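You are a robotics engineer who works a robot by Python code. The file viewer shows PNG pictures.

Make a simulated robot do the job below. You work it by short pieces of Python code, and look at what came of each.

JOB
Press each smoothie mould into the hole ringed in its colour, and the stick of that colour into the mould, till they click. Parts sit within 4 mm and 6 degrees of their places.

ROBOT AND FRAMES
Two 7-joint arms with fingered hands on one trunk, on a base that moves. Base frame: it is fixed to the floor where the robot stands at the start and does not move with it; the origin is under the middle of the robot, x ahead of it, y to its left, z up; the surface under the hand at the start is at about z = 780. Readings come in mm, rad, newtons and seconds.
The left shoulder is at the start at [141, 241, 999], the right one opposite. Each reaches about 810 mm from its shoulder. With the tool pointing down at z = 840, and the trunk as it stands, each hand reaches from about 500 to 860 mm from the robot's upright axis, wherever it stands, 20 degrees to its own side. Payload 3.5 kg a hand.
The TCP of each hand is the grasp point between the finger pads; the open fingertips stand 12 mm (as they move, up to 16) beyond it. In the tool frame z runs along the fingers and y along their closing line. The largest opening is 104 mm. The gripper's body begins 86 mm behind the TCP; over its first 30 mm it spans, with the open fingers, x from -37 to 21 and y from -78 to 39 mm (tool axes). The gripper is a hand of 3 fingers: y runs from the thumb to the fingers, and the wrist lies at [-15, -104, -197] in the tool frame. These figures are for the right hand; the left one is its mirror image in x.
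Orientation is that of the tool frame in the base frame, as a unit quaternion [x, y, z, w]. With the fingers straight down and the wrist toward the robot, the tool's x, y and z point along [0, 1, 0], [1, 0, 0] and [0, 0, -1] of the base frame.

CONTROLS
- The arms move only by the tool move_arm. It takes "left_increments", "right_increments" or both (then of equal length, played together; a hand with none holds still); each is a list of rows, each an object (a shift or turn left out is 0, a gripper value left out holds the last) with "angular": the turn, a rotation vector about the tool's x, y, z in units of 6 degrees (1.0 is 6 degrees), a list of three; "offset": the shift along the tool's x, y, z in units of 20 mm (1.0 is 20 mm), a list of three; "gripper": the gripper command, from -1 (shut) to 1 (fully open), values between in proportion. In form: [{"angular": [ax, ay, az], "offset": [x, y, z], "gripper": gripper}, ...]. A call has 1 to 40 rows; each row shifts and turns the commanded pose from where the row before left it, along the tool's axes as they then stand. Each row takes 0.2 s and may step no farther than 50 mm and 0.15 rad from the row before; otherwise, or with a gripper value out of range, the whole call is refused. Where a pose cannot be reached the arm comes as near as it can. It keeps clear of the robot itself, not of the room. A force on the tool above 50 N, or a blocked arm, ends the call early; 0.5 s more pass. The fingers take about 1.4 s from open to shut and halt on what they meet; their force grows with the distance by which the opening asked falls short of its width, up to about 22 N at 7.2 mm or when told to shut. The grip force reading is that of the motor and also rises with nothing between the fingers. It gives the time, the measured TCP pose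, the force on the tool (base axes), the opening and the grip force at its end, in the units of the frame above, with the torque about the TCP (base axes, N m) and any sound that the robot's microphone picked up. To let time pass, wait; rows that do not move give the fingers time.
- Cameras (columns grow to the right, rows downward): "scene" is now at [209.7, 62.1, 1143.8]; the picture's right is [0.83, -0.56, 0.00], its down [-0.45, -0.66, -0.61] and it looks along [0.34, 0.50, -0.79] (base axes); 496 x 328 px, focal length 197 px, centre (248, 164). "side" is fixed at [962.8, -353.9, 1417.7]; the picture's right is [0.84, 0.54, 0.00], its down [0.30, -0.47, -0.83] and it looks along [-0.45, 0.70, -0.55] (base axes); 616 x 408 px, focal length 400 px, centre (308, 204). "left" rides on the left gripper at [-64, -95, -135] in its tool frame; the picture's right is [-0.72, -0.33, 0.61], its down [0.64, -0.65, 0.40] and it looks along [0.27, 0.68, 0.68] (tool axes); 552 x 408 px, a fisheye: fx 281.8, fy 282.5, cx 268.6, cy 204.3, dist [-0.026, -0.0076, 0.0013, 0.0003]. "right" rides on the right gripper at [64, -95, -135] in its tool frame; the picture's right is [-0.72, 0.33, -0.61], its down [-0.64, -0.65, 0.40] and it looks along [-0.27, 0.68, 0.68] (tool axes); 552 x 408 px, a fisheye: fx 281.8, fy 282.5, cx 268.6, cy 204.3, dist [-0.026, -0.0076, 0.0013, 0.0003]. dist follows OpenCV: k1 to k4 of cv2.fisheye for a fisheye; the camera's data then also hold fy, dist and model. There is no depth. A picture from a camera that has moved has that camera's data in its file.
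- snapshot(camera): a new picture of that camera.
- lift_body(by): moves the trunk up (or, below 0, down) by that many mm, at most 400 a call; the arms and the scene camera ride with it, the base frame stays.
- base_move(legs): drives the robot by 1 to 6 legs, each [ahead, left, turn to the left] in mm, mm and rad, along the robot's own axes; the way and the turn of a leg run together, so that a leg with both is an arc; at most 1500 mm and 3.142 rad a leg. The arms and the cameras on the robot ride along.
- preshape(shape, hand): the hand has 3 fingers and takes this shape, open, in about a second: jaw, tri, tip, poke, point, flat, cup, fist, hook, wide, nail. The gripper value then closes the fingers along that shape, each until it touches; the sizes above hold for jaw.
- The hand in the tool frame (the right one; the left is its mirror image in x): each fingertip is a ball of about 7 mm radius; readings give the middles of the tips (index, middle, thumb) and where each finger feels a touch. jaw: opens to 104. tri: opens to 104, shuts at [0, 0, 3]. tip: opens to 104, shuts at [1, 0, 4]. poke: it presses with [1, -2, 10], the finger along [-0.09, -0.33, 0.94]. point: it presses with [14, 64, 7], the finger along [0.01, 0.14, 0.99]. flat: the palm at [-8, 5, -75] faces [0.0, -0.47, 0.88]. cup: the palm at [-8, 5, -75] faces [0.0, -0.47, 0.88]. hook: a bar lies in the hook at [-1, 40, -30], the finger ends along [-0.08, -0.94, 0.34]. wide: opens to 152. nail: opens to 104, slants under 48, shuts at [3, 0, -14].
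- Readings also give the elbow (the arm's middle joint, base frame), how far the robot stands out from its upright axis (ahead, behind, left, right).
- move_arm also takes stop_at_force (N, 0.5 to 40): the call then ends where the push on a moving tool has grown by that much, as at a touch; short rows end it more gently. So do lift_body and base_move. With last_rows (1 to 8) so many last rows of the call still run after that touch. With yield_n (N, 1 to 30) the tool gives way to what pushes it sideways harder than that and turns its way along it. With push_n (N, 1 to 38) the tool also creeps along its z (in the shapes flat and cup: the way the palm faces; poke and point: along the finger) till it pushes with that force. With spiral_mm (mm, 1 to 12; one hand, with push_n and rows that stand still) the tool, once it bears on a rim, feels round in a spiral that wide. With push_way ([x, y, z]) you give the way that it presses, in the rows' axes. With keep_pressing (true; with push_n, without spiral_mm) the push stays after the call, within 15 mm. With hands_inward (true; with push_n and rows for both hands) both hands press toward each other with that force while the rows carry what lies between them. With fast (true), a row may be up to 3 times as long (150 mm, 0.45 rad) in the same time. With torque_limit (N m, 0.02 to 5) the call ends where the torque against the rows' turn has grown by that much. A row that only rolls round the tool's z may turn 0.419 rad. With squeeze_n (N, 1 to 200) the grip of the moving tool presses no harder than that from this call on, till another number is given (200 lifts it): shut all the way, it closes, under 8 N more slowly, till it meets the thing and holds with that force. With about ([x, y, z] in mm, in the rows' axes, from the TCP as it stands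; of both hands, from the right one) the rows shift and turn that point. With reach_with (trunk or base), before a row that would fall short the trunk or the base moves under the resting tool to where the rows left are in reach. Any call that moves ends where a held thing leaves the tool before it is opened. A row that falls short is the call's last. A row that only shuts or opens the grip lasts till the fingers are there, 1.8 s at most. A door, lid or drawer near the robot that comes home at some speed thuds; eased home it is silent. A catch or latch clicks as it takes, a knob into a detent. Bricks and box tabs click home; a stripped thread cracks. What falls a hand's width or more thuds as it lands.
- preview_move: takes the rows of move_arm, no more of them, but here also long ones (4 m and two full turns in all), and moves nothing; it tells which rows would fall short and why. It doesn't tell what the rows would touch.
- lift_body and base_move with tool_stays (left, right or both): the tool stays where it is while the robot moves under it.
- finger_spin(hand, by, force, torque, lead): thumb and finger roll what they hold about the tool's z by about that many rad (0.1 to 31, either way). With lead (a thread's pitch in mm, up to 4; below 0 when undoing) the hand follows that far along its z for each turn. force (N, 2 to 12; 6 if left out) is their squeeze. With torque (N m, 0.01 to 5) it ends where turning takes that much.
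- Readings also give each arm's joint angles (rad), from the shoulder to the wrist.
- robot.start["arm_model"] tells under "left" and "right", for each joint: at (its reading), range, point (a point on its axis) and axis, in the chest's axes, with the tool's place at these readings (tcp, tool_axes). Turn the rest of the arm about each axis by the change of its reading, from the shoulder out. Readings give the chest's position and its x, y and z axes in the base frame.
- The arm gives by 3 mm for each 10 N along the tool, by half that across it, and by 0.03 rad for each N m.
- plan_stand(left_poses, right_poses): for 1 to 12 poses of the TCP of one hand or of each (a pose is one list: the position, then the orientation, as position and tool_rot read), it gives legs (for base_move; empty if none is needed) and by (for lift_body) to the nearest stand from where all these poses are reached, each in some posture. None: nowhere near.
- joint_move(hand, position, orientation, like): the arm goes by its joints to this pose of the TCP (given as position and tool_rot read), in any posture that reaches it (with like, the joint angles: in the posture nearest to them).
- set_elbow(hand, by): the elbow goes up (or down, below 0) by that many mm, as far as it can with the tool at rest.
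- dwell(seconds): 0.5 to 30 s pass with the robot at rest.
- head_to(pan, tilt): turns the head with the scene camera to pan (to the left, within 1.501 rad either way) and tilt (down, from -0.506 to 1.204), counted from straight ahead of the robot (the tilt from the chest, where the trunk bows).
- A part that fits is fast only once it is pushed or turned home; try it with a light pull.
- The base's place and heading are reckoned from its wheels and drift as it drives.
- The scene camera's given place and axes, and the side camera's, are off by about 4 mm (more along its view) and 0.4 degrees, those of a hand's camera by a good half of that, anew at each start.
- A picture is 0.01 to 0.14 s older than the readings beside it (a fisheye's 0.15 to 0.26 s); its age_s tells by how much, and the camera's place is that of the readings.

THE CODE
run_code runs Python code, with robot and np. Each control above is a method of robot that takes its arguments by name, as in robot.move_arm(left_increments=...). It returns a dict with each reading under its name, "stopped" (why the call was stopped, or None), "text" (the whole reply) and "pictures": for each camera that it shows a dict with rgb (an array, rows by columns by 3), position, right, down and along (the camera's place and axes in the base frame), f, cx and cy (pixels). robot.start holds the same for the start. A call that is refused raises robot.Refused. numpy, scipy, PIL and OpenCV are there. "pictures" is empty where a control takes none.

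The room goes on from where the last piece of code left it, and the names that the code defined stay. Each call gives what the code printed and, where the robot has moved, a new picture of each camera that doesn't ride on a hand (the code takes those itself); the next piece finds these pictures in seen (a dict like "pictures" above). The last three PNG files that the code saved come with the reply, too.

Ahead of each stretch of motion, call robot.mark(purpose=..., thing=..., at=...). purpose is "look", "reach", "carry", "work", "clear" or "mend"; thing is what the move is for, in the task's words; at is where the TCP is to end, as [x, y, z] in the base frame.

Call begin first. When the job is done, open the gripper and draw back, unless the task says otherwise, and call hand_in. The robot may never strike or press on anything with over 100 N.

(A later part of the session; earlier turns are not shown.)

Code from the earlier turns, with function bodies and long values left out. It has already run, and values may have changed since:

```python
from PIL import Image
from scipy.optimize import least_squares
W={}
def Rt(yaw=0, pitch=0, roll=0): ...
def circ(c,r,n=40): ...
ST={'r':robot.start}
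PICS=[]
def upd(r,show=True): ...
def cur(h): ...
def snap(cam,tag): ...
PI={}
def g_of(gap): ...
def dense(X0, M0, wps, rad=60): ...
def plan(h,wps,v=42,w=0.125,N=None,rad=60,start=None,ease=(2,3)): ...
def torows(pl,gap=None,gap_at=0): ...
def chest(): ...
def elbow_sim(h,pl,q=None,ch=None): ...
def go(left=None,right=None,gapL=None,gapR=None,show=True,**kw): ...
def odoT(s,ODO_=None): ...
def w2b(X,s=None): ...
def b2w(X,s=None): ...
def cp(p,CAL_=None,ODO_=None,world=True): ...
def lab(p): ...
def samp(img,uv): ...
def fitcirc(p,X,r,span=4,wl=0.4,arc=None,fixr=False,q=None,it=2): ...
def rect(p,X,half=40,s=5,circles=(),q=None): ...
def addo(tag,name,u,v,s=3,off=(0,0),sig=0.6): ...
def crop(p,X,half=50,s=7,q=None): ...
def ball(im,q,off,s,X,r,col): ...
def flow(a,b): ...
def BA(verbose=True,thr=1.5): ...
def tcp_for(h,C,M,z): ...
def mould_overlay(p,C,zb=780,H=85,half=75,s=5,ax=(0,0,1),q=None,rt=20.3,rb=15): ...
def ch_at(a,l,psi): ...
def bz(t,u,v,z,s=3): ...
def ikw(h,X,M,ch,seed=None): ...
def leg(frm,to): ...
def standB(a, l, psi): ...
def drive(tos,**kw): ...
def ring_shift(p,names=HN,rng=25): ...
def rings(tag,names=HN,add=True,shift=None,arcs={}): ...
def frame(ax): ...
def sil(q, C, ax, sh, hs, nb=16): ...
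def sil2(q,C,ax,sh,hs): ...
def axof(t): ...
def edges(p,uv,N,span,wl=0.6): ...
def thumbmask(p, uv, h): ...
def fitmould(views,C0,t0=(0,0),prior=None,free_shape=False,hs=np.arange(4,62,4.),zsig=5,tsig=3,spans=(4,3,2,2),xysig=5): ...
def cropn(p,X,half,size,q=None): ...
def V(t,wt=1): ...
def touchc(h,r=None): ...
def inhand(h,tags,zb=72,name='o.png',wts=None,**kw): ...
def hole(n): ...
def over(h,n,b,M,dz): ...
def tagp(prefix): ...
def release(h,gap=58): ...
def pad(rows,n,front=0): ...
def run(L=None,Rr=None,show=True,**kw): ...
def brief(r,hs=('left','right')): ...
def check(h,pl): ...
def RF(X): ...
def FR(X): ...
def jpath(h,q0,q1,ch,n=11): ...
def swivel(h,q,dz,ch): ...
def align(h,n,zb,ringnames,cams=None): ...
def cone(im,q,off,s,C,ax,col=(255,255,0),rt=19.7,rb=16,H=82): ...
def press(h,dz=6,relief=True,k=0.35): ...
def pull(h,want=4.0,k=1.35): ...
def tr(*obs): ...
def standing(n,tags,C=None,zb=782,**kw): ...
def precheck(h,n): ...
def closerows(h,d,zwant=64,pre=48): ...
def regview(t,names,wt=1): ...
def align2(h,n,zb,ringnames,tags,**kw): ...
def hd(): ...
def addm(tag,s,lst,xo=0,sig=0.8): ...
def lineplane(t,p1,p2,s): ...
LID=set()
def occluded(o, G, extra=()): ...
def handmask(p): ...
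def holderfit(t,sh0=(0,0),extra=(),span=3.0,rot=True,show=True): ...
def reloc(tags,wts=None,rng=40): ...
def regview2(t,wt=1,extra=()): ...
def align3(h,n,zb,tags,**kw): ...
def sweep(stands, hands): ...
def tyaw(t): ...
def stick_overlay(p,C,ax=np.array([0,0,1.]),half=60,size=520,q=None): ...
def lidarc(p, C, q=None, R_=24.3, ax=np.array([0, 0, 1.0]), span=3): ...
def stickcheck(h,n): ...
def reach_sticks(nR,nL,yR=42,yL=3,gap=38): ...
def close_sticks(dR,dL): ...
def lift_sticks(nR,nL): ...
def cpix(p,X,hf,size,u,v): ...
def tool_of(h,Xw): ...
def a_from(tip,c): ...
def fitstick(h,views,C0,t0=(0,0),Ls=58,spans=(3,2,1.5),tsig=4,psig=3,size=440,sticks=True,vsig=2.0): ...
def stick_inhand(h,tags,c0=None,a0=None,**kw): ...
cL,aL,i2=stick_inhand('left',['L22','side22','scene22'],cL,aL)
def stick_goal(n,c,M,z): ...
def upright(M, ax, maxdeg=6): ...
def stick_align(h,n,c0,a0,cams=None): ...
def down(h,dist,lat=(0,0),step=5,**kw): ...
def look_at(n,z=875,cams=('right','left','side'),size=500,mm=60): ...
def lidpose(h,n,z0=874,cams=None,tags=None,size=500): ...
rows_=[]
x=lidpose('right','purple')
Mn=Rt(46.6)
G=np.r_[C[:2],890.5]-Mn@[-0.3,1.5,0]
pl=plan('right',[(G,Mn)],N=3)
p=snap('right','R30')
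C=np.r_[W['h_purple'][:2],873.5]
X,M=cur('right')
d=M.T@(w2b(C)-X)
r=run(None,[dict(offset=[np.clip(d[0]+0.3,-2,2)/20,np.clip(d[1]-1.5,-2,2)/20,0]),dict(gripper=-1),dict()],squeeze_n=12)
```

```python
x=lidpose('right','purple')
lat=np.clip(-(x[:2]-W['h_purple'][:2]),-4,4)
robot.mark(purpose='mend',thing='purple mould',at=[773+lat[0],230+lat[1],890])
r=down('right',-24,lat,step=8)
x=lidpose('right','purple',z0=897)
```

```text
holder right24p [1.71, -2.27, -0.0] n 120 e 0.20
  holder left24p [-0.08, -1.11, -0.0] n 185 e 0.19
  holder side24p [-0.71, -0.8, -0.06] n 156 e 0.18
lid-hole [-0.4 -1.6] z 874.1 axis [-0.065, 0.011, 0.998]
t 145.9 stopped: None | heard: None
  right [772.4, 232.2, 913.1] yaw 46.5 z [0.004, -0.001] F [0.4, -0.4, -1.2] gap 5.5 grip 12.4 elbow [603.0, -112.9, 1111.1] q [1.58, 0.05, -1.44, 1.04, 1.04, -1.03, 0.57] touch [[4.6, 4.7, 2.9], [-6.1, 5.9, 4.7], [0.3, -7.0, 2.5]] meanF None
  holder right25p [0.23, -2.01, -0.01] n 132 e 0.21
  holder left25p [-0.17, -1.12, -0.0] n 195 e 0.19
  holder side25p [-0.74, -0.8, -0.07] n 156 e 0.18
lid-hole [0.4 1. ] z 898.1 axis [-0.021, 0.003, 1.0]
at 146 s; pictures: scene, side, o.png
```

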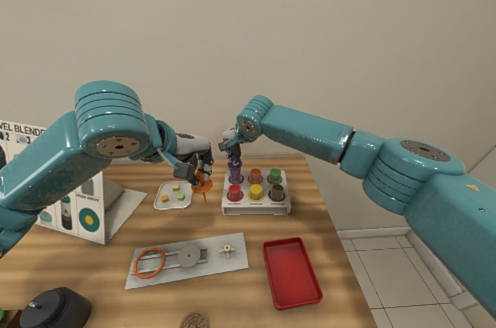

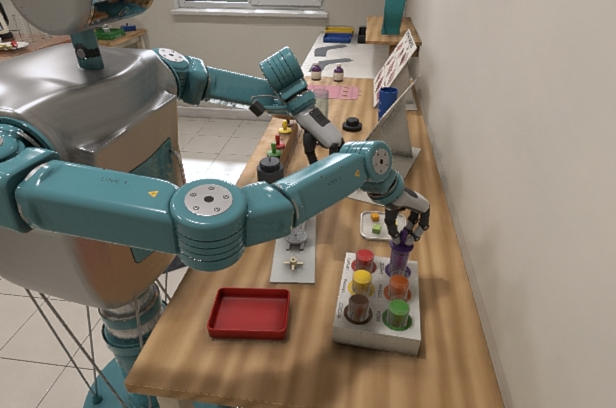

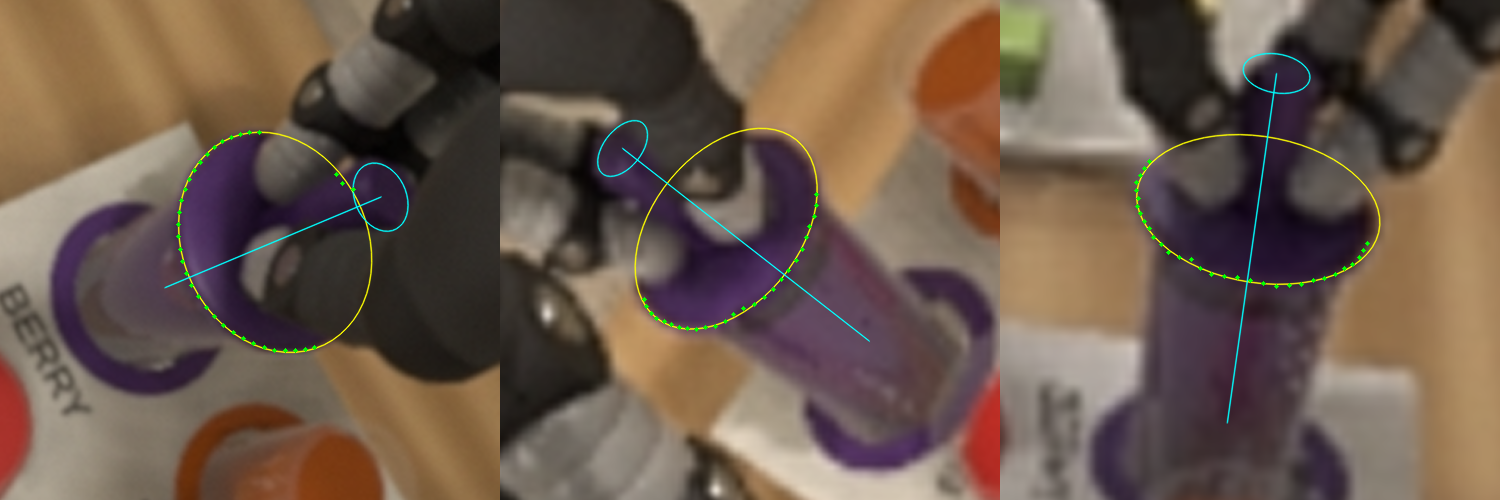

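```python
robot.mark(purpose='work',thing='purple mould',at=[772,232,889])
r=down('right',35,(0,-0.5),stop_at_force=8)
print(r['right_fingertips'],r['right_moment'])
if r.get('heard')=='snap':
    r=pull('right',want=3.5,k=1.3)
x=lidpose('right','purple')
```

```text
t 148.1 stopped: stopped in row 7 (right hand): the force on the tool changed by as much as was asked; the commanded pose now lies on the row's line, as far along as the tool got | heard: None
  right [772.8, 233.7, 887.8] yaw 46.5 z [0.009, 0.001] F [-0.2, -0.6, 2.1] gap 5.1 grip 11.8 elbow [602.3, -110.8, 1096.8] q [1.53, 0.04, -1.45, 1.02, 1.0, -0.98, 0.57] touch [[5.0, 3.8, 2.1], [-5.8, 6.1, 3.5], [-0.2, -7.3, 3.5]] meanF None
[[7.4, 7.2, 3.8], [-8.9, 8.6, 4.5], [0.8, -11.4, 3.4]] [-0.02, 0.03, -0.02]
  holder right26p [-0.43, -1.86, -0.0] n 115 e 0.21
  holder left26p [0.02, -1.31, -0.0] n 185 e 0.19
  holder side26p [-0.73, -0.82, -0.06] n 156 e 0.19
lid-hole [1.5 1.5] z 873.1 axis [-0.039, 0.014, 0.999]
at 148 s; pictures: scene, side, o.png
```

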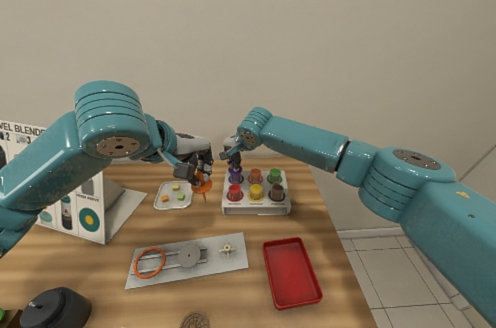

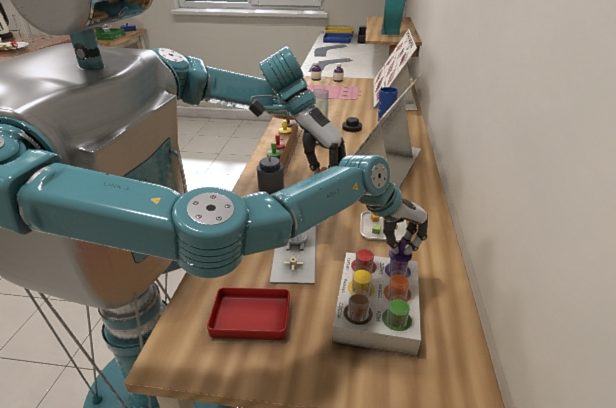

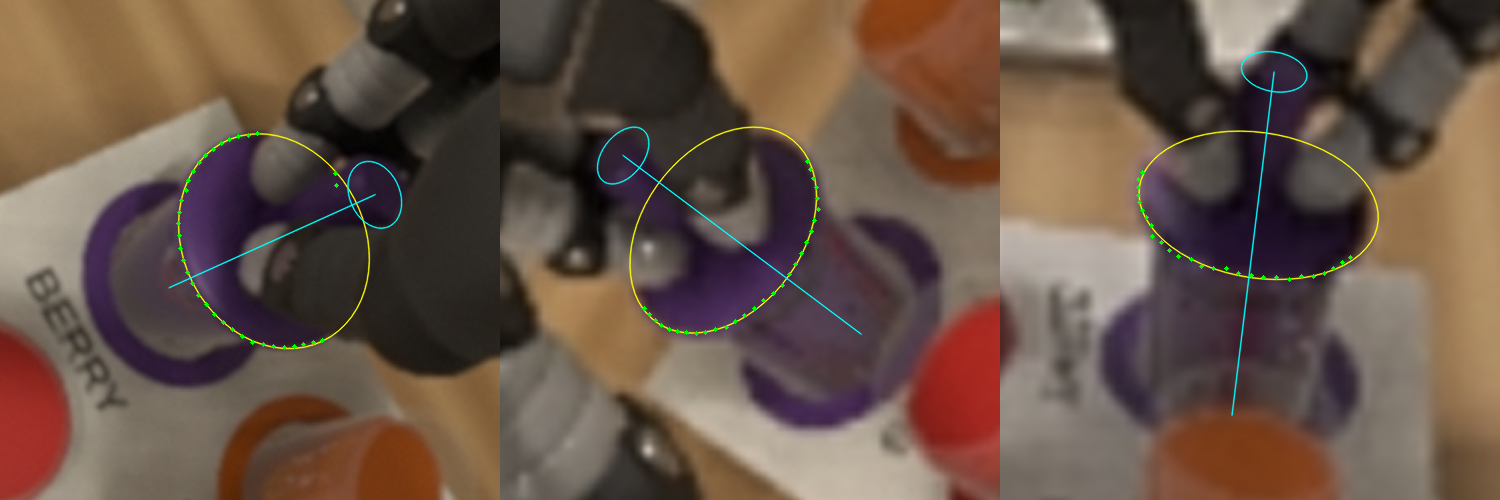

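```python
r=down('right',12,(-0.8,-1.0),step=2,stop_at_force=13)
print(r['right_fingertips'],r['right_moment'])
```

```text
t 149.9 stopped: stopped in row 6 (right hand): the force on the tool changed by as much as was asked; the commanded pose now lies on the row's line, as far along as the tool got | heard: None
  right [772.6, 231.7, 888.0] yaw 46.6 z [0.004, 0.005] F [1.4, 0.0, 3.7] gap 6.4 grip 11.7 elbow [602.0, -111.8, 1093.4] q [1.53, 0.05, -1.44, 1.03, 1.0, -0.98, 0.57] touch [[4.3, 3.1, 3.4], [-6.5, 5.2, 3.7], [-1.3, -7.6, 3.3]] meanF None
[[7.9, 6.0, 2.8], [-10.1, 9.3, 3.6], [0.5, -12.4, 3.3]] [-0.01, -0.04, 0.03]
at 150 s; pictures: scene, side
```

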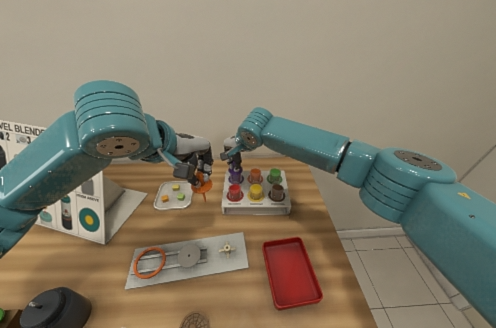

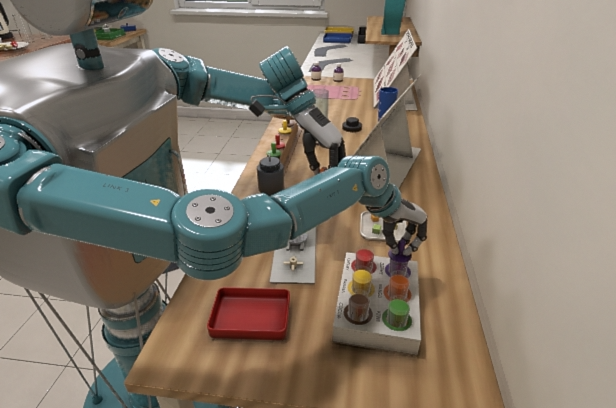

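```python
robot.mark(purpose='mend',thing='purple mould',at=[772,232,945])
r=down('right',-10,step=2.5,stop_at_force=9)
if not r['stopped'] and r['right_position'][2]>893:
    r=down('right',-50,step=12.5)
    x=lidpose('right','purple',z0=873+r['right_position'][2]-888)
    tags=[p['tag'] for p in PICS[-3:]]
    X,M=cur('right');Xw=b2w(X);ex=[(Xw,27,Xw[2]-100,Xw[2]-10)]
    vs=[regview2(t,1,ex)[0] for t in tags]
    xm,sd,im=fitmould(vs,x[:3]-[0,0,84.5],prior=(x[:3],0.7),zsig=1,spans=(4,3,2,1.5),hs=np.arange(4,50,4.))
    print('bottom-hole',xm[:3]-W['h_purple'],'axis',np.round(xm[3:5],3).tolist());Image.fromarray(im).save('o2.png')
```

```text
t 151.0 stopped: None | heard: None
  right [771.5, 230.7, 895.8] yaw 46.6 z [-0.002, -0.006] F [-0.3, 0.2, -1.3] gap 6.0 grip 11.8 elbow [606.0, -112.8, 1097.9] q [1.54, 0.05, -1.44, 1.03, 1.01, -1.01, 0.56] touch [[4.0, 3.3, 2.7], [-6.9, 5.0, 4.2], [-0.9, -7.3, 0.9]] meanF None
t 152.3 stopped: None | heard: None
  right [772.6, 231.0, 945.9] yaw 46.6 z [-0.002, -0.006] F [-0.8, 0.2, -0.8] gap 6.0 grip 11.7 elbow [605.5, -113.4, 1123.6] q [1.62, 0.05, -1.38, 1.05, 1.06, -1.1, 0.54] touch [[3.6, 3.4, 3.2], [-7.5, 5.2, 3.1], [-1.0, -6.1, 3.3]] meanF None
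  holder right27p [0.35, -0.06, -0.01] n 146 e 0.02
  holder left27p [-0.13, -1.13, -0.0] n 195 e 0.18
  holder side27p [-0.7, -0.83, -0.08] n 156 e 0.19
lid-hole [ 0.4 -1.2] z 930.3 axis [-0.013, 0.029, 0.999]
  holder right27p [0.35, -0.05, -0.01] n 139 e 0.02
  holder left27p [-0.14, -1.13, -0.0] n 188 e 0.18
  holder side27p [-0.72, -0.83, -0.06] n 152 e 0.20
bottom-hole [-2.6 -2.7 20.2] axis [0.034, 0.029]
at 152 s; pictures: scene, side, o.png, o2.png
```

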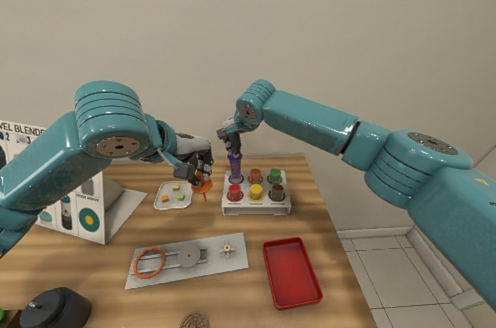

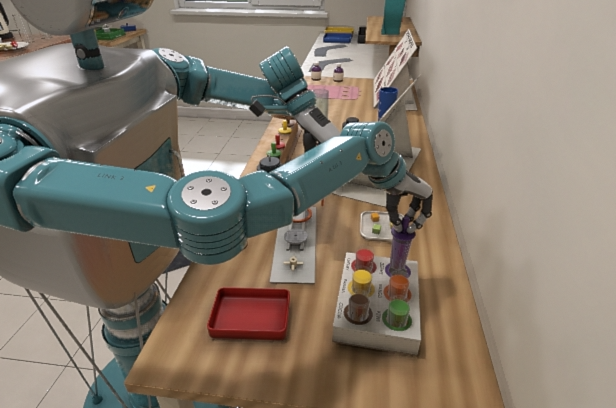

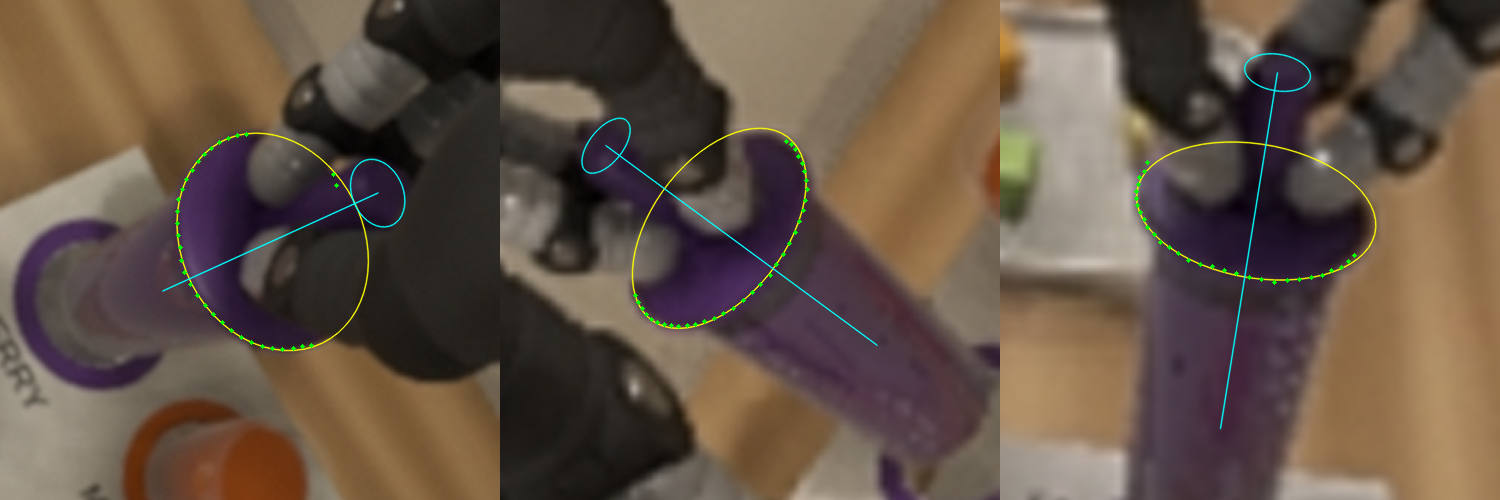

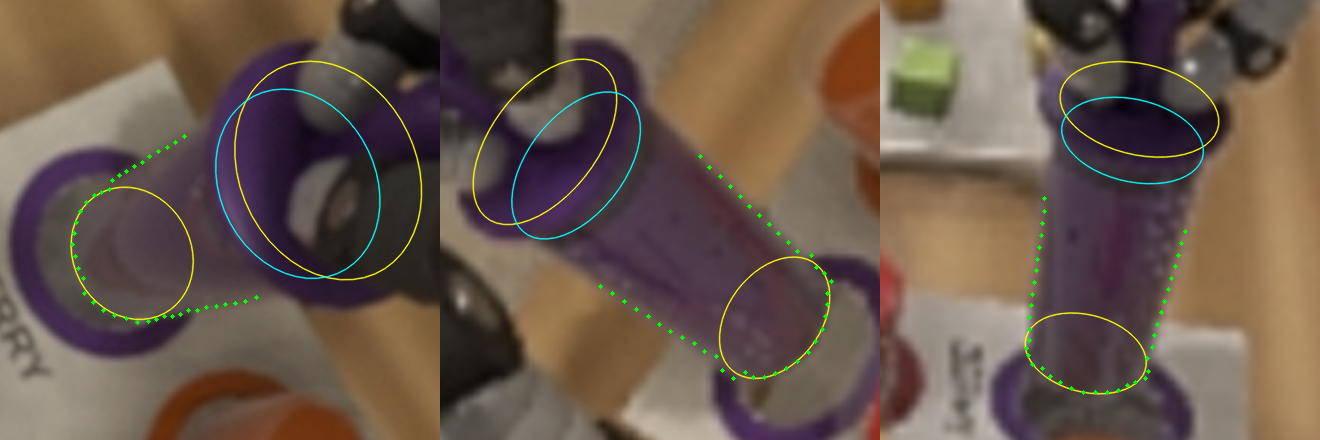

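```python
robot.mark(purpose='work',thing='purple mould',at=[773,232,888])
X,M=cur('right');n=14
lat=np.zeros((n,2));lat[0]=[1.3,2.0];lat[7]=lat[8]=[-0.6,-0.4]
rows=[dict(offset=(M.T@[l[0],l[1],-68/n]/20).tolist()) for l in lat]
r=run(None,rows,stop_at_force=8)
if r.get('heard')=='snap':
    r=pull('right',want=3.5,k=1.3)
x=lidpose('right','purple')
```

```text
t 155.9 stopped: stopped in row 14 (right hand): the force on the tool changed by as much as was asked; the commanded pose now lies on the row's line, as far along as the tool got | heard: None
  right [772.7, 233.4, 888.0] yaw 46.6 z [0.004, -0.006] F [-0.3, -0.9, 0.8] gap 6.8 grip 11.7 elbow [602.7, -108.6, 1096.1] q [1.53, 0.04, -1.44, 1.01, 1.0, -1.0, 0.56] touch [[4.0, 3.3, 3.9], [-6.5, 5.1, 4.4], [-1.1, -7.3, 1.3]] meanF None
  holder right28p [-0.68, -2.75, -0.0] n 113 e 0.20
  holder left28p [0.04, -1.54, -0.0] n 186 e 0.18
  holder side28p [-0.72, -0.81, -0.06] n 156 e 0.19
lid-hole [1.1 0.7] z 872.9 axis [-0.048, 0.033, 0.998]
at 156 s; pictures: scene, side, o.png
```

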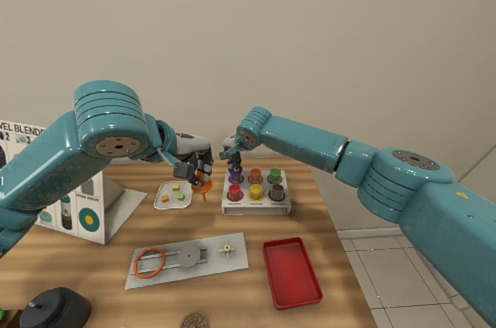

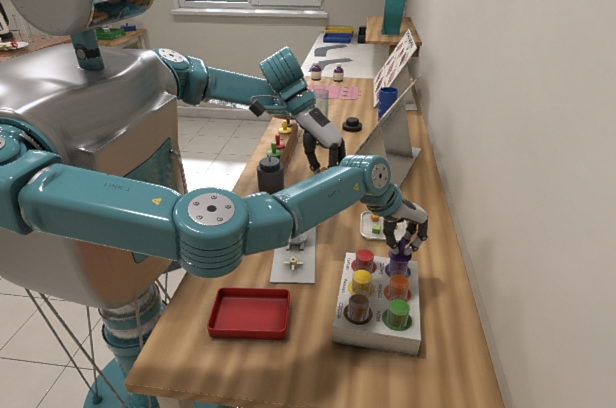

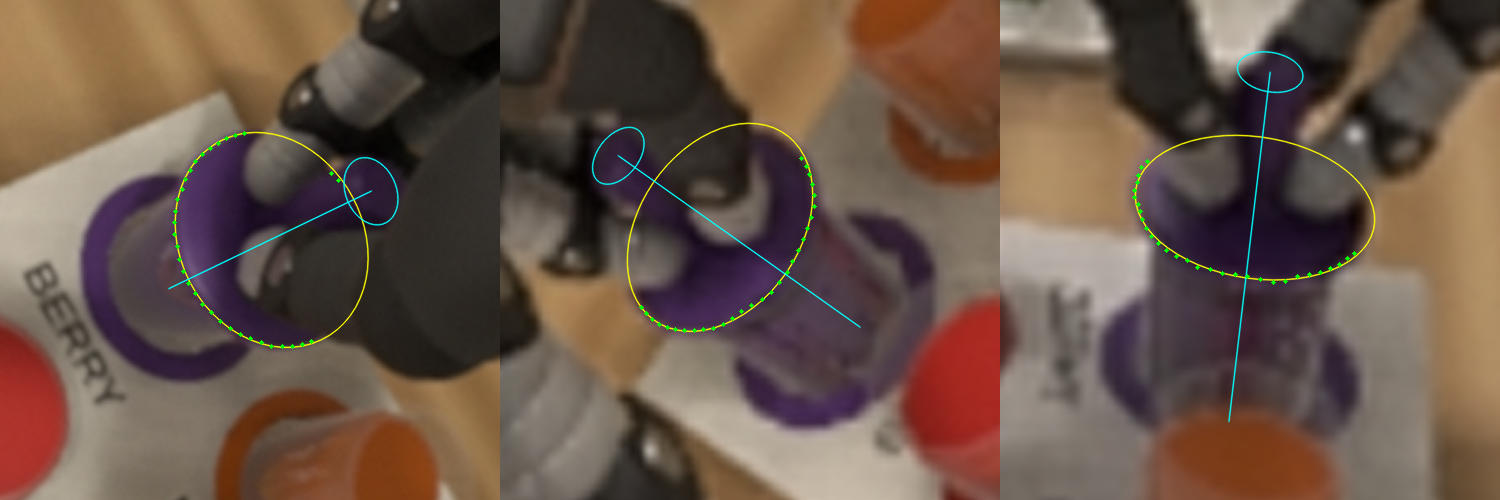

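```python
robot.mark(purpose='mend',thing='purple mould',at=[772,232,853])
X,M=cur('right');Mn=Rt(48);G=np.r_[X[:2]+[-0.5,0.0],853]
pl=plan('right',[(G,Mn)],v=14)
r=run(None,[dict(gripper=g_of(64))]+torows(pl),squeeze_n=18)
x=lidpose('right','purple');X,M=cur('right')
p=PICS[-3];d=holderfit(p['tag'],extra=[(np.r_[W['h_purple'][:2],0],29,868,880)],rot=False,show=False)
dd=M.T@(w2b(W['h_purple']+np.r_[d[:2],0])-X);print('hole in tool',dd,'lid in tool',M.T@(w2b(x[:3]+np.r_[d[:2],0])-X))
```

```text
t 158.8 stopped: None | heard: None
  right [772.4, 232.6, 851.5] yaw 47.9 z [-0.005, 0.004] F [-0.4, -0.5, 0.2] gap 64.7 grip 0.0 elbow [596.6, -107.3, 1075.0] q [1.46, 0.03, -1.45, 0.96, 0.98, -0.92, 0.52] touch None meanF None
  holder right29p [0.45, -1.45, -0.01] n 81 e 0.20
  holder left29p [-0.1, -1.21, -0.0] n 159 e 0.18
  holder side29p [-0.79, -0.82, -0.01] n 136 e 0.19
lid-hole [ 0.1 -0.4] z 874.0 axis [-0.072, 0.028, 0.997]
hole in tool [-2.   1.  23.3] lid in tool [ -2.1   0.8 -22.5]
at 159 s; pictures: scene, side, o.png
```

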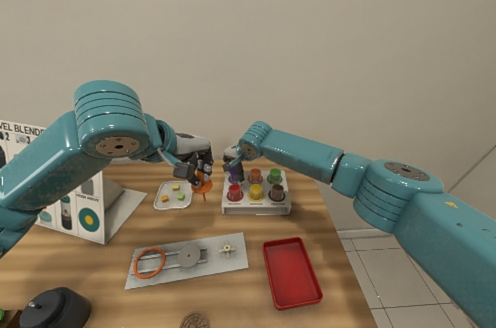

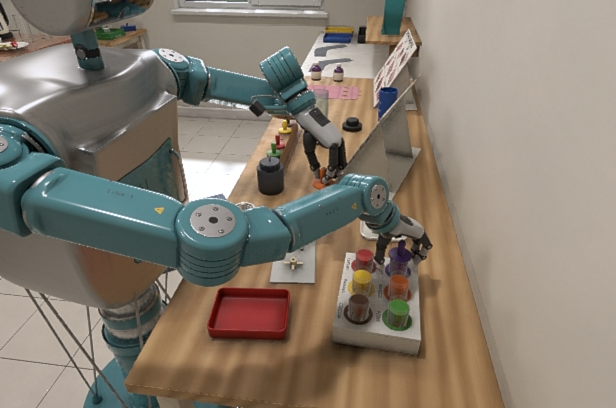

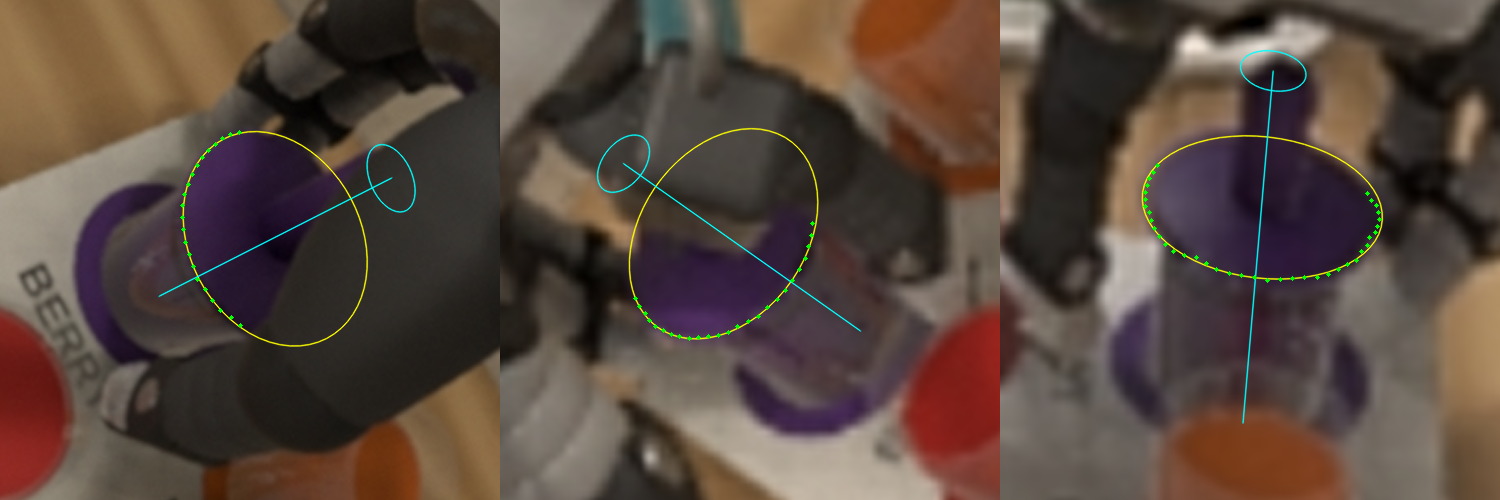

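```python
r=run(None,[dict(offset=[-1.4/20,1.8/20,0],gripper=g_of(50)),dict(gripper=-1),dict()]);print(r['right_fingertips'])
robot.mark(purpose='work',thing='purple mould',at=[774,233,850])
r=down('right',12,step=4,stop_at_force=10)
look_at('purple',860)
```

```text
t 160.9 stopped: None | heard: None
  right [774.8, 231.8, 851.9] yaw 47.9 z [-0.002, 0.005] F [0.5, 0.9, -0.3] gap 29.8 grip 17.8 elbow [597.3, -104.6, 1073.5] q [1.46, 0.02, -1.44, 0.94, 0.99, -0.91, 0.5] touch [[6.7, 15.0, 4.5], [-7.9, 17.5, 2.5], [0.3, -20.2, 3.4]] meanF [0.64, 0.13, 0.18]
[[9.2, 19.2, 4.5], [-8.2, 20.5, 4.4], [0.1, -24.8, 3.8]]
t 162.1 stopped: stopped in row 3 (right hand): the force on the tool changed by as much as was asked; the commanded pose now lies on the row's line, as far along as the tool got | heard: snap
  right [774.0, 233.4, 850.4] yaw 47.9 z [-0.0, 0.004] F [0.4, -1.4, 2.7] gap 28.8 grip 17.9 elbow [597.3, -104.3, 1070.5] q [1.46, 0.02, -1.44, 0.94, 0.98, -0.91, 0.5] touch [[7.4, 14.7, 4.1], [-8.0, 15.7, 2.7], [-1.4, -21.4, 2.9]] meanF None
at 162 s; pictures: scene, side, o.png
```

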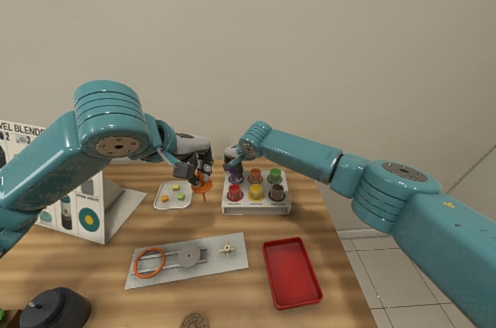

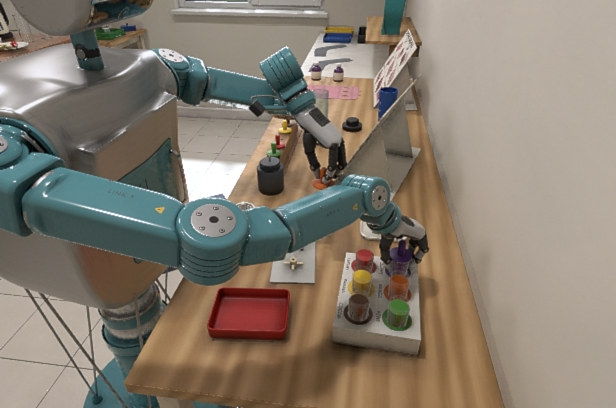

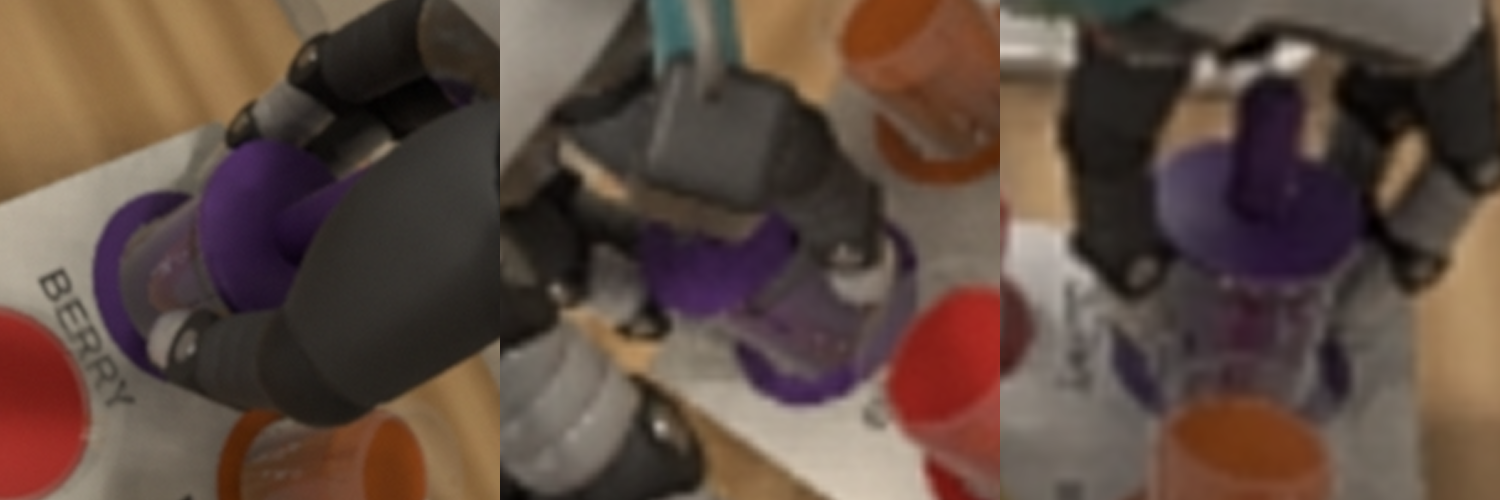

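```python
r=pull('right',want=4,k=1.5)
if r['right_wrist_force'][2]<-2.5 and not r.get('heard'):
    robot.mark(purpose='clear',thing='purple mould',at=FR([455,-150,990]).round().tolist())
    release('right',64)
    XR,MR=cur('right')
    plR=plan('right',[(XR+[0,0,110],MR,35),(FR([455,-150,990]),Rt(hd()+22))],v=42)
    if check('right',plR):
        r=run(None,torows(plR,40,5))
        a=snap('right','R40');b=snap('left','L40');c=snap('scene','scene40');s=snap('side','side40')
        print(r['left_touch'],r['left_fingertips'],r['left_finger_force'])
        cL,aL,i2=stick_inhand('left',['L40','side40','scene40'],cL,aL);Image.fromarray(i2).save('o.png')
```

```text
t 162.8 stopped: None | heard: None
  right [774.3, 234.2, 852.7] yaw 47.9 z [-0.003, 0.003] F [0.3, 1.5, -5.3] gap 28.6 grip 17.7 elbow [593.6, -107.6, 1078.1] q [1.46, 0.02, -1.44, 0.95, 0.98, -0.92, 0.5] touch [[6.5, 15.0, 2.9], [-8.6, 15.3, 4.2], [-0.5, -20.0, 3.5]] meanF None
 sim right 12 err 0.2 elbow end [ 375.8 -582.1 1134. ] min z 1082 q [1.59, 0.93, -1.28, 2.32, 1.09, -1.4, 0.99]
t 167.5 stopped: None | heard: None
  right [652.5, -16.7, 991.9] yaw 40.2 z [0.004, 0.0] F [0.5, -0.3, -0.5] gap 40.4 grip 0.0 elbow [585.8, -369.3, 1129.4] q [1.59, 0.93, -1.25, 2.32, 1.1, -1.41, 0.98] touch None meanF None
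[[-4.2, 7.3, 2.6], [7.2, 6.0, 3.2], [0.8, -3.9, 2.8]] [[-7.1, 11.3, 4.3], [10.9, 9.2, 4.4], [1.5, -10.1, 2.9]] 7.6
left lid in tool [ 2.4  0.3 18. ] axis [0.009, 0.024, -1.0] tilt 1.5 tip [ 1.8 -1.1 76. ]
at 167 s; pictures: scene, side, o.png
```

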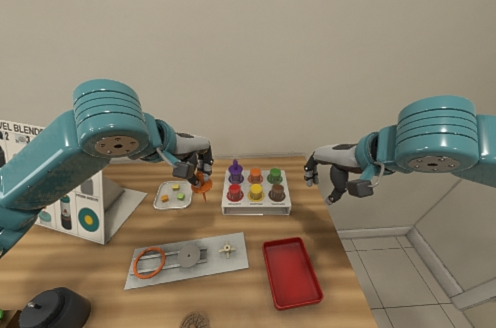

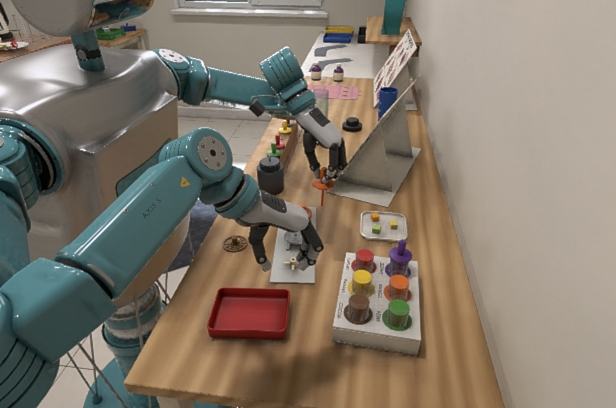

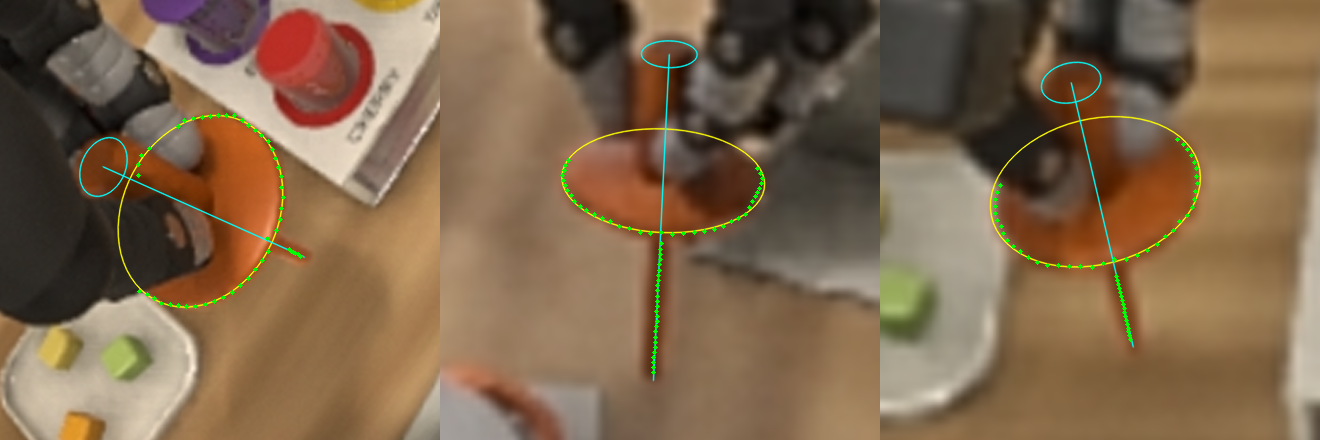

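```python
def carry_stick(h,n,c,ax,yaw,zl=887,other=None,zc=1000):
    M=upright(tyaw(yaw),ax*0.7+np.array([0,0,-.3]));G=stick_goal(n,c,M,zl)
    pl=plan(h,[([G[0],G[1],zc],M,28),(G,M)],v=38,ease=(2,4))
    assert check(h,pl)
    robot.mark(purpose='carry',thing=n+' stick',at=G.round().tolist())
    rows=torows(pl)
    if other is None: r=run(*((rows,None) if h=='left' else (None,rows)))
    else:
        orow,delay=other;N=max(len(rows)+delay,len(orow));a_,b_=pad(rows,N,delay),pad(orow,N)
        r=run(*((a_,b_) if h=='left' else (b_,a_)))
    print(r[h+'_fingertips']);return r
def lidpose2(h,n,z0,a0=None,cams=None,size=440):
    k=tagp('');o='left' if h=='right' else 'right'
    tags=[snap(cm,cm+k+'p')['tag'] for cm in (cams or [h,o,'side'])]
    X,M=cur(h);Xw=b2w(X);ex=[(Xw,29,Xw[2]-24,Xw[2]-10)]
    rv=[regview2(t,1,ex+([] if t.startswith(h) else [(Xw,45,Xw[2]-12,Xw[2]+100)])) for t in tags];vs=[v[0] for v in rv]
    x,im=fitstick(h,vs,np.r_[W['h_'+n][:2],z0],(0,0),sticks=False,tsig=1.5,psig=4,vsig=0.4,size=size,spans=(4,3,2,1.5))
    Mw=odoT(ST['stand'])[0]@M
    print('lid-hole',x[:2]-W['h_'+n][:2],'z %.1f'%x[2],'axis',axof(x[3:]).round(3).tolist(),'in tool',Mw.T@(x[:3]+rv[0][1]-Xw))
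    Image.fromarray(im).save('o.png');return odoT(ST['stand'])[0].T@(x[:3]-W['h_'+n]*[1,1,0])
r=carry_stick('left','orange',cL,aL,-42)
e=lidpose2('left','orange',887)
```

```text
sim left 11 err 0.1 elbow end [ 546.6  115.  1054.1] min z 1054 q [1.36, 0.11, -1.05, 1.11, 0.89, -1.14, 0.18]
t 170.1 stopped: None | heard: None
  left [794.1, 167.9, 904.6] yaw -20.4 z [0.018, 0.003] F [0.4, -0.6, -0.4] gap 5.8 grip 7.6 elbow [445.3, 334.7, 1056.0] q [1.36, 0.1, -1.04, 1.11, 0.88, -1.14, 0.18] touch [[-3.8, 7.1, 4.0], [7.0, 5.8, 3.0], [2.2, -5.4, 3.1]] meanF None
[[-7.1, 11.3, 4.3], [10.9, 9.2, 4.4], [1.5, -10.1, 2.9]]
  holder left31p [-1.99, -3.16, -0.01] n 193 e 0.29
  holder right31p [0.32, -2.34, -0.0] n 180 e 0.09
  holder side31p [-0.77, -0.75, -0.02] n 138 e 0.19
lid-hole [1.9 1.4] z 887.6 axis [0.041, 0.031, 0.999] in tool [ 1.2 -0.3 17. ]
at 170 s; pictures: scene, side, o.png
```

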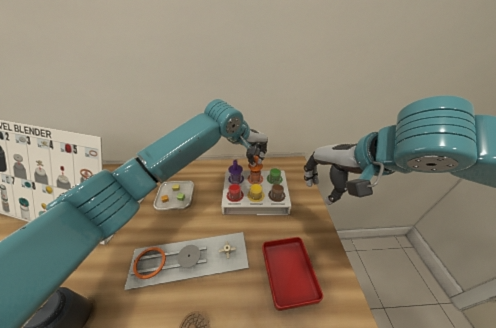

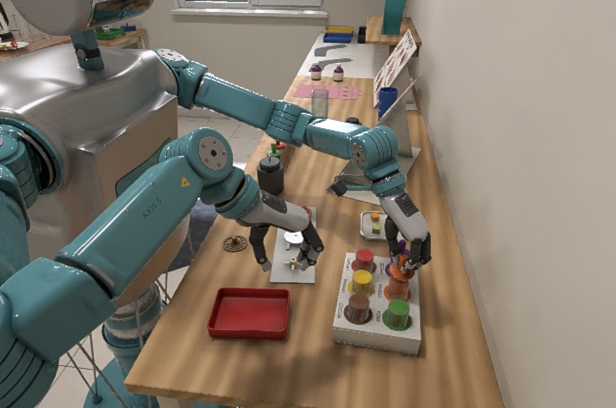

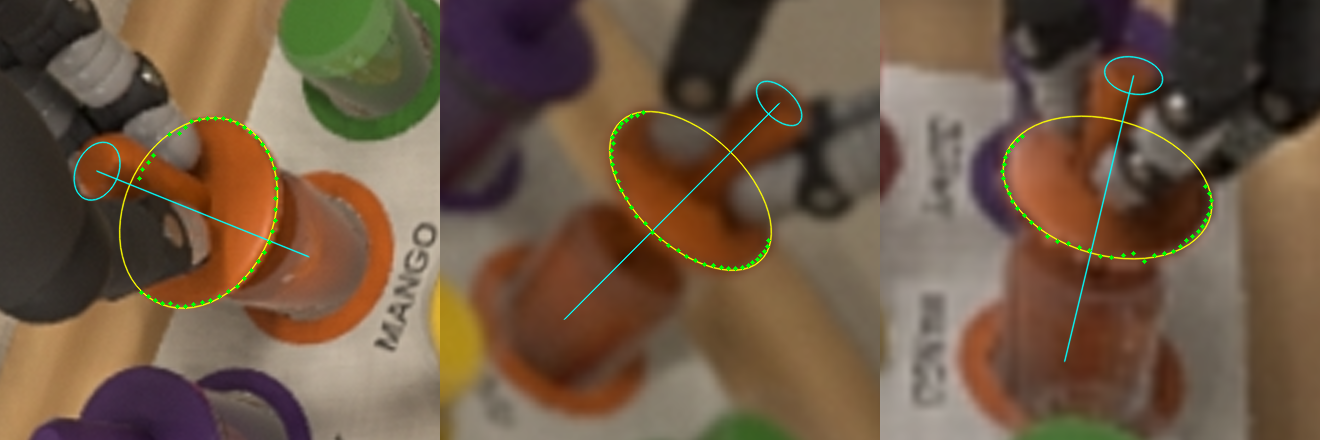

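```python
robot.mark(purpose='work',thing='orange stick',at=[793,166,890])
r=down('left',24,(-1.5,-1.4),step=2.5,stop_at_force=8);print(r['left_fingertips'],r['left_moment'])
e=lidpose2('left','orange',874)
```

```text
t 172.8 stopped: stopped in row 10 (left hand): the force on the tool changed by as much as was asked; the commanded pose now lies on the row's line, as far along as the tool got | heard: snap, pop
  left [791.3, 166.2, 890.0] yaw -20.4 z [0.027, -0.001] F [0.5, 1.1, 1.7] gap 6.5 grip 10.9 elbow [441.5, 331.0, 1044.8] q [1.32, 0.1, -1.05, 1.11, 0.86, -1.11, 0.18] touch [[-4.1, 6.7, 3.0], [6.7, 5.8, 3.1], [1.5, -5.2, 3.1]] meanF None
[[-6.2, 11.1, 4.0], [11.3, 9.6, 3.1], [2.1, -9.8, 3.5]] [0.0, 0.01, 0.02]
  holder left32p [-0.44, -1.99, -0.01] n 181 e 0.24
  holder right32p [0.39, -1.71, -0.0] n 170 e 0.07
  holder side32p [-0.79, -0.79, -0.01] n 126 e 0.18
lid-hole [ 1.4 -0.5] z 873.2 axis [0.001, 0.001, 1.0] in tool [ 3.3  2.8 16.9]
at 173 s; pictures: scene, side, o.png
```

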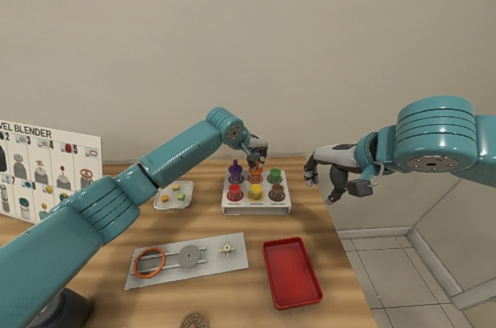

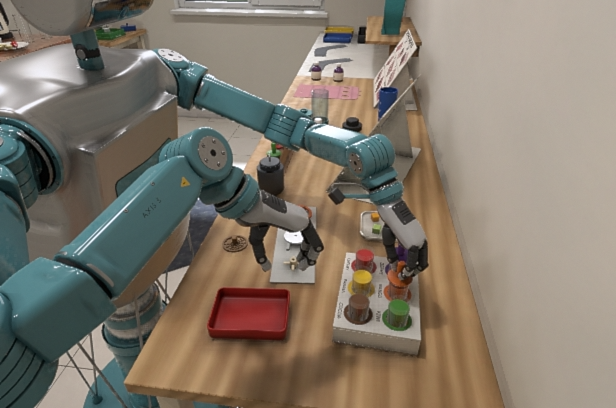

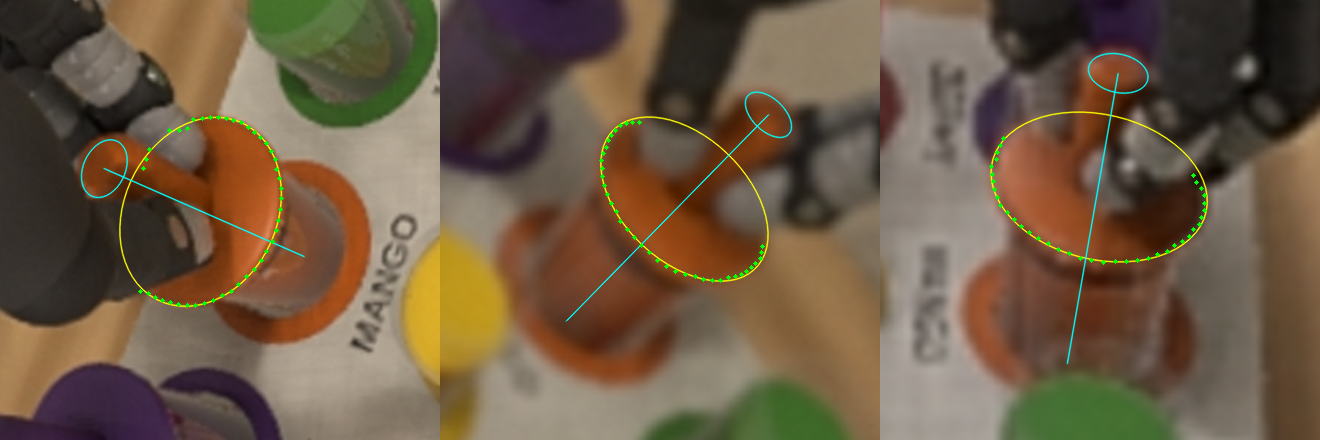

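```python
r=pull('left',want=4.5,k=1.4)
e=lidpose2('left','orange',876)
X=np.r_[W['h_orange'][:2],850];row=[]
for t in ('right32p','right33p','side32p','side33p'):
    p=PI[t];q=cp(p);row.append(cropn(p,X,int(55*q['f']/np.linalg.norm(q['position']-X)),440)[0])
Image.fromarray(np.hstack(row)).save('o.png')
```

```text
t 173.6 stopped: None | heard: None
  left [791.3, 168.0, 890.7] yaw -20.4 z [0.02, -0.001] F [-0.5, -0.4, -2.0] gap 5.9 grip 8.1 elbow [442.8, 334.2, 1043.2] q [1.33, 0.11, -1.04, 1.11, 0.87, -1.12, 0.18] touch [[-3.8, 7.5, 3.8], [8.2, 6.5, 4.8], [1.8, -4.8, 2.5]] meanF None
  holder left33p [0.0, -1.33, 0.0] n 182 e 0.20
  holder right33p [0.41, -1.97, -0.0] n 171 e 0.09
  holder side33p [-0.82, -0.76, -0.01] n 129 e 0.19
lid-hole [-0.3  0.4] z 874.1 axis [0.015, 0.001, 1.0] in tool [ 2.8  1.9 16.7]
at 174 s; pictures: scene, side, o.png
```

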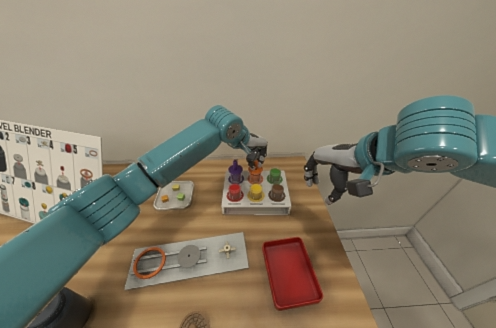

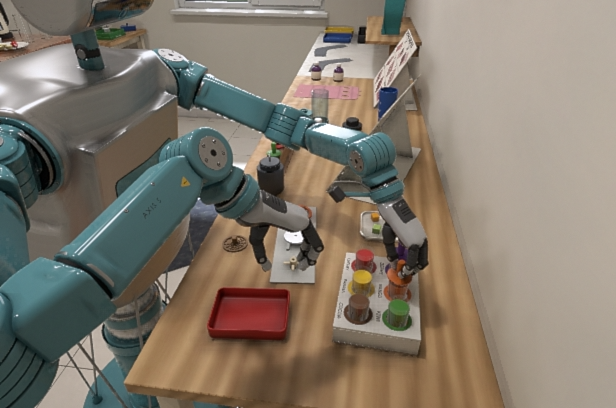

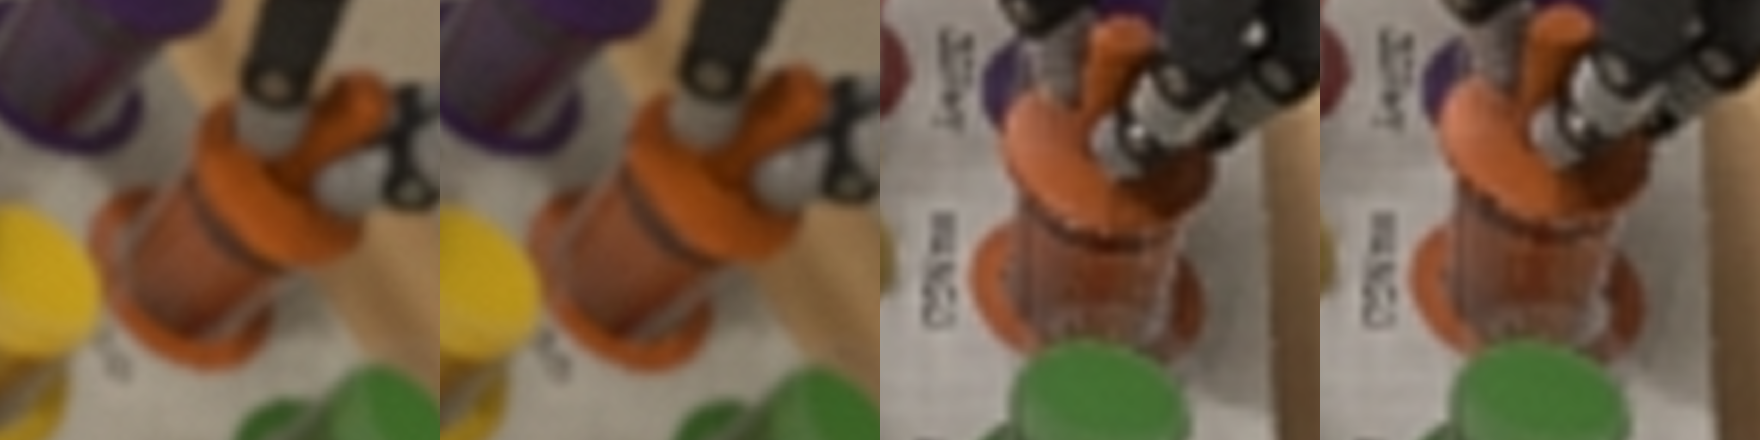

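```python
r=down('left',-6,step=2,stop_at_force=5)
e=lidpose2('left','orange',880)
X=np.r_[W['h_orange'][:2],850];row=[]
for t in ('right32p','right34p','side32p','side34p'):
    p=PI[t];q=cp(p);row.append(cropn(p,X,int(55*q['f']/np.linalg.norm(q['position']-X)),440)[0])
Image.fromarray(np.hstack(row)).save('o.png')
```

```text
t 174.6 stopped: None | heard: None
  left [791.1, 165.7, 898.3] yaw -20.4 z [0.02, -0.001] F [0.6, -0.8, -1.5] gap 5.9 grip 7.9 elbow [445.9, 333.9, 1048.1] q [1.34, 0.1, -1.04, 1.12, 0.87, -1.14, 0.18] touch [[-3.5, 6.8, 3.9], [8.7, 6.3, 4.0], [2.4, -4.8, 3.4]] meanF None
  holder left34p [0.32, -3.37, -0.01] n 185 e 0.37
  holder right34p [0.4, -2.03, -0.0] n 177 e 0.10
  holder side34p [-0.83, -0.74, -0.01] n 130 e 0.18
lid-hole [-0.4  0.2] z 880.4 axis [0.006, 0.022, 1.0] in tool [ 2.9  2.1 18. ]
at 175 s; pictures: scene, side, o.png
```

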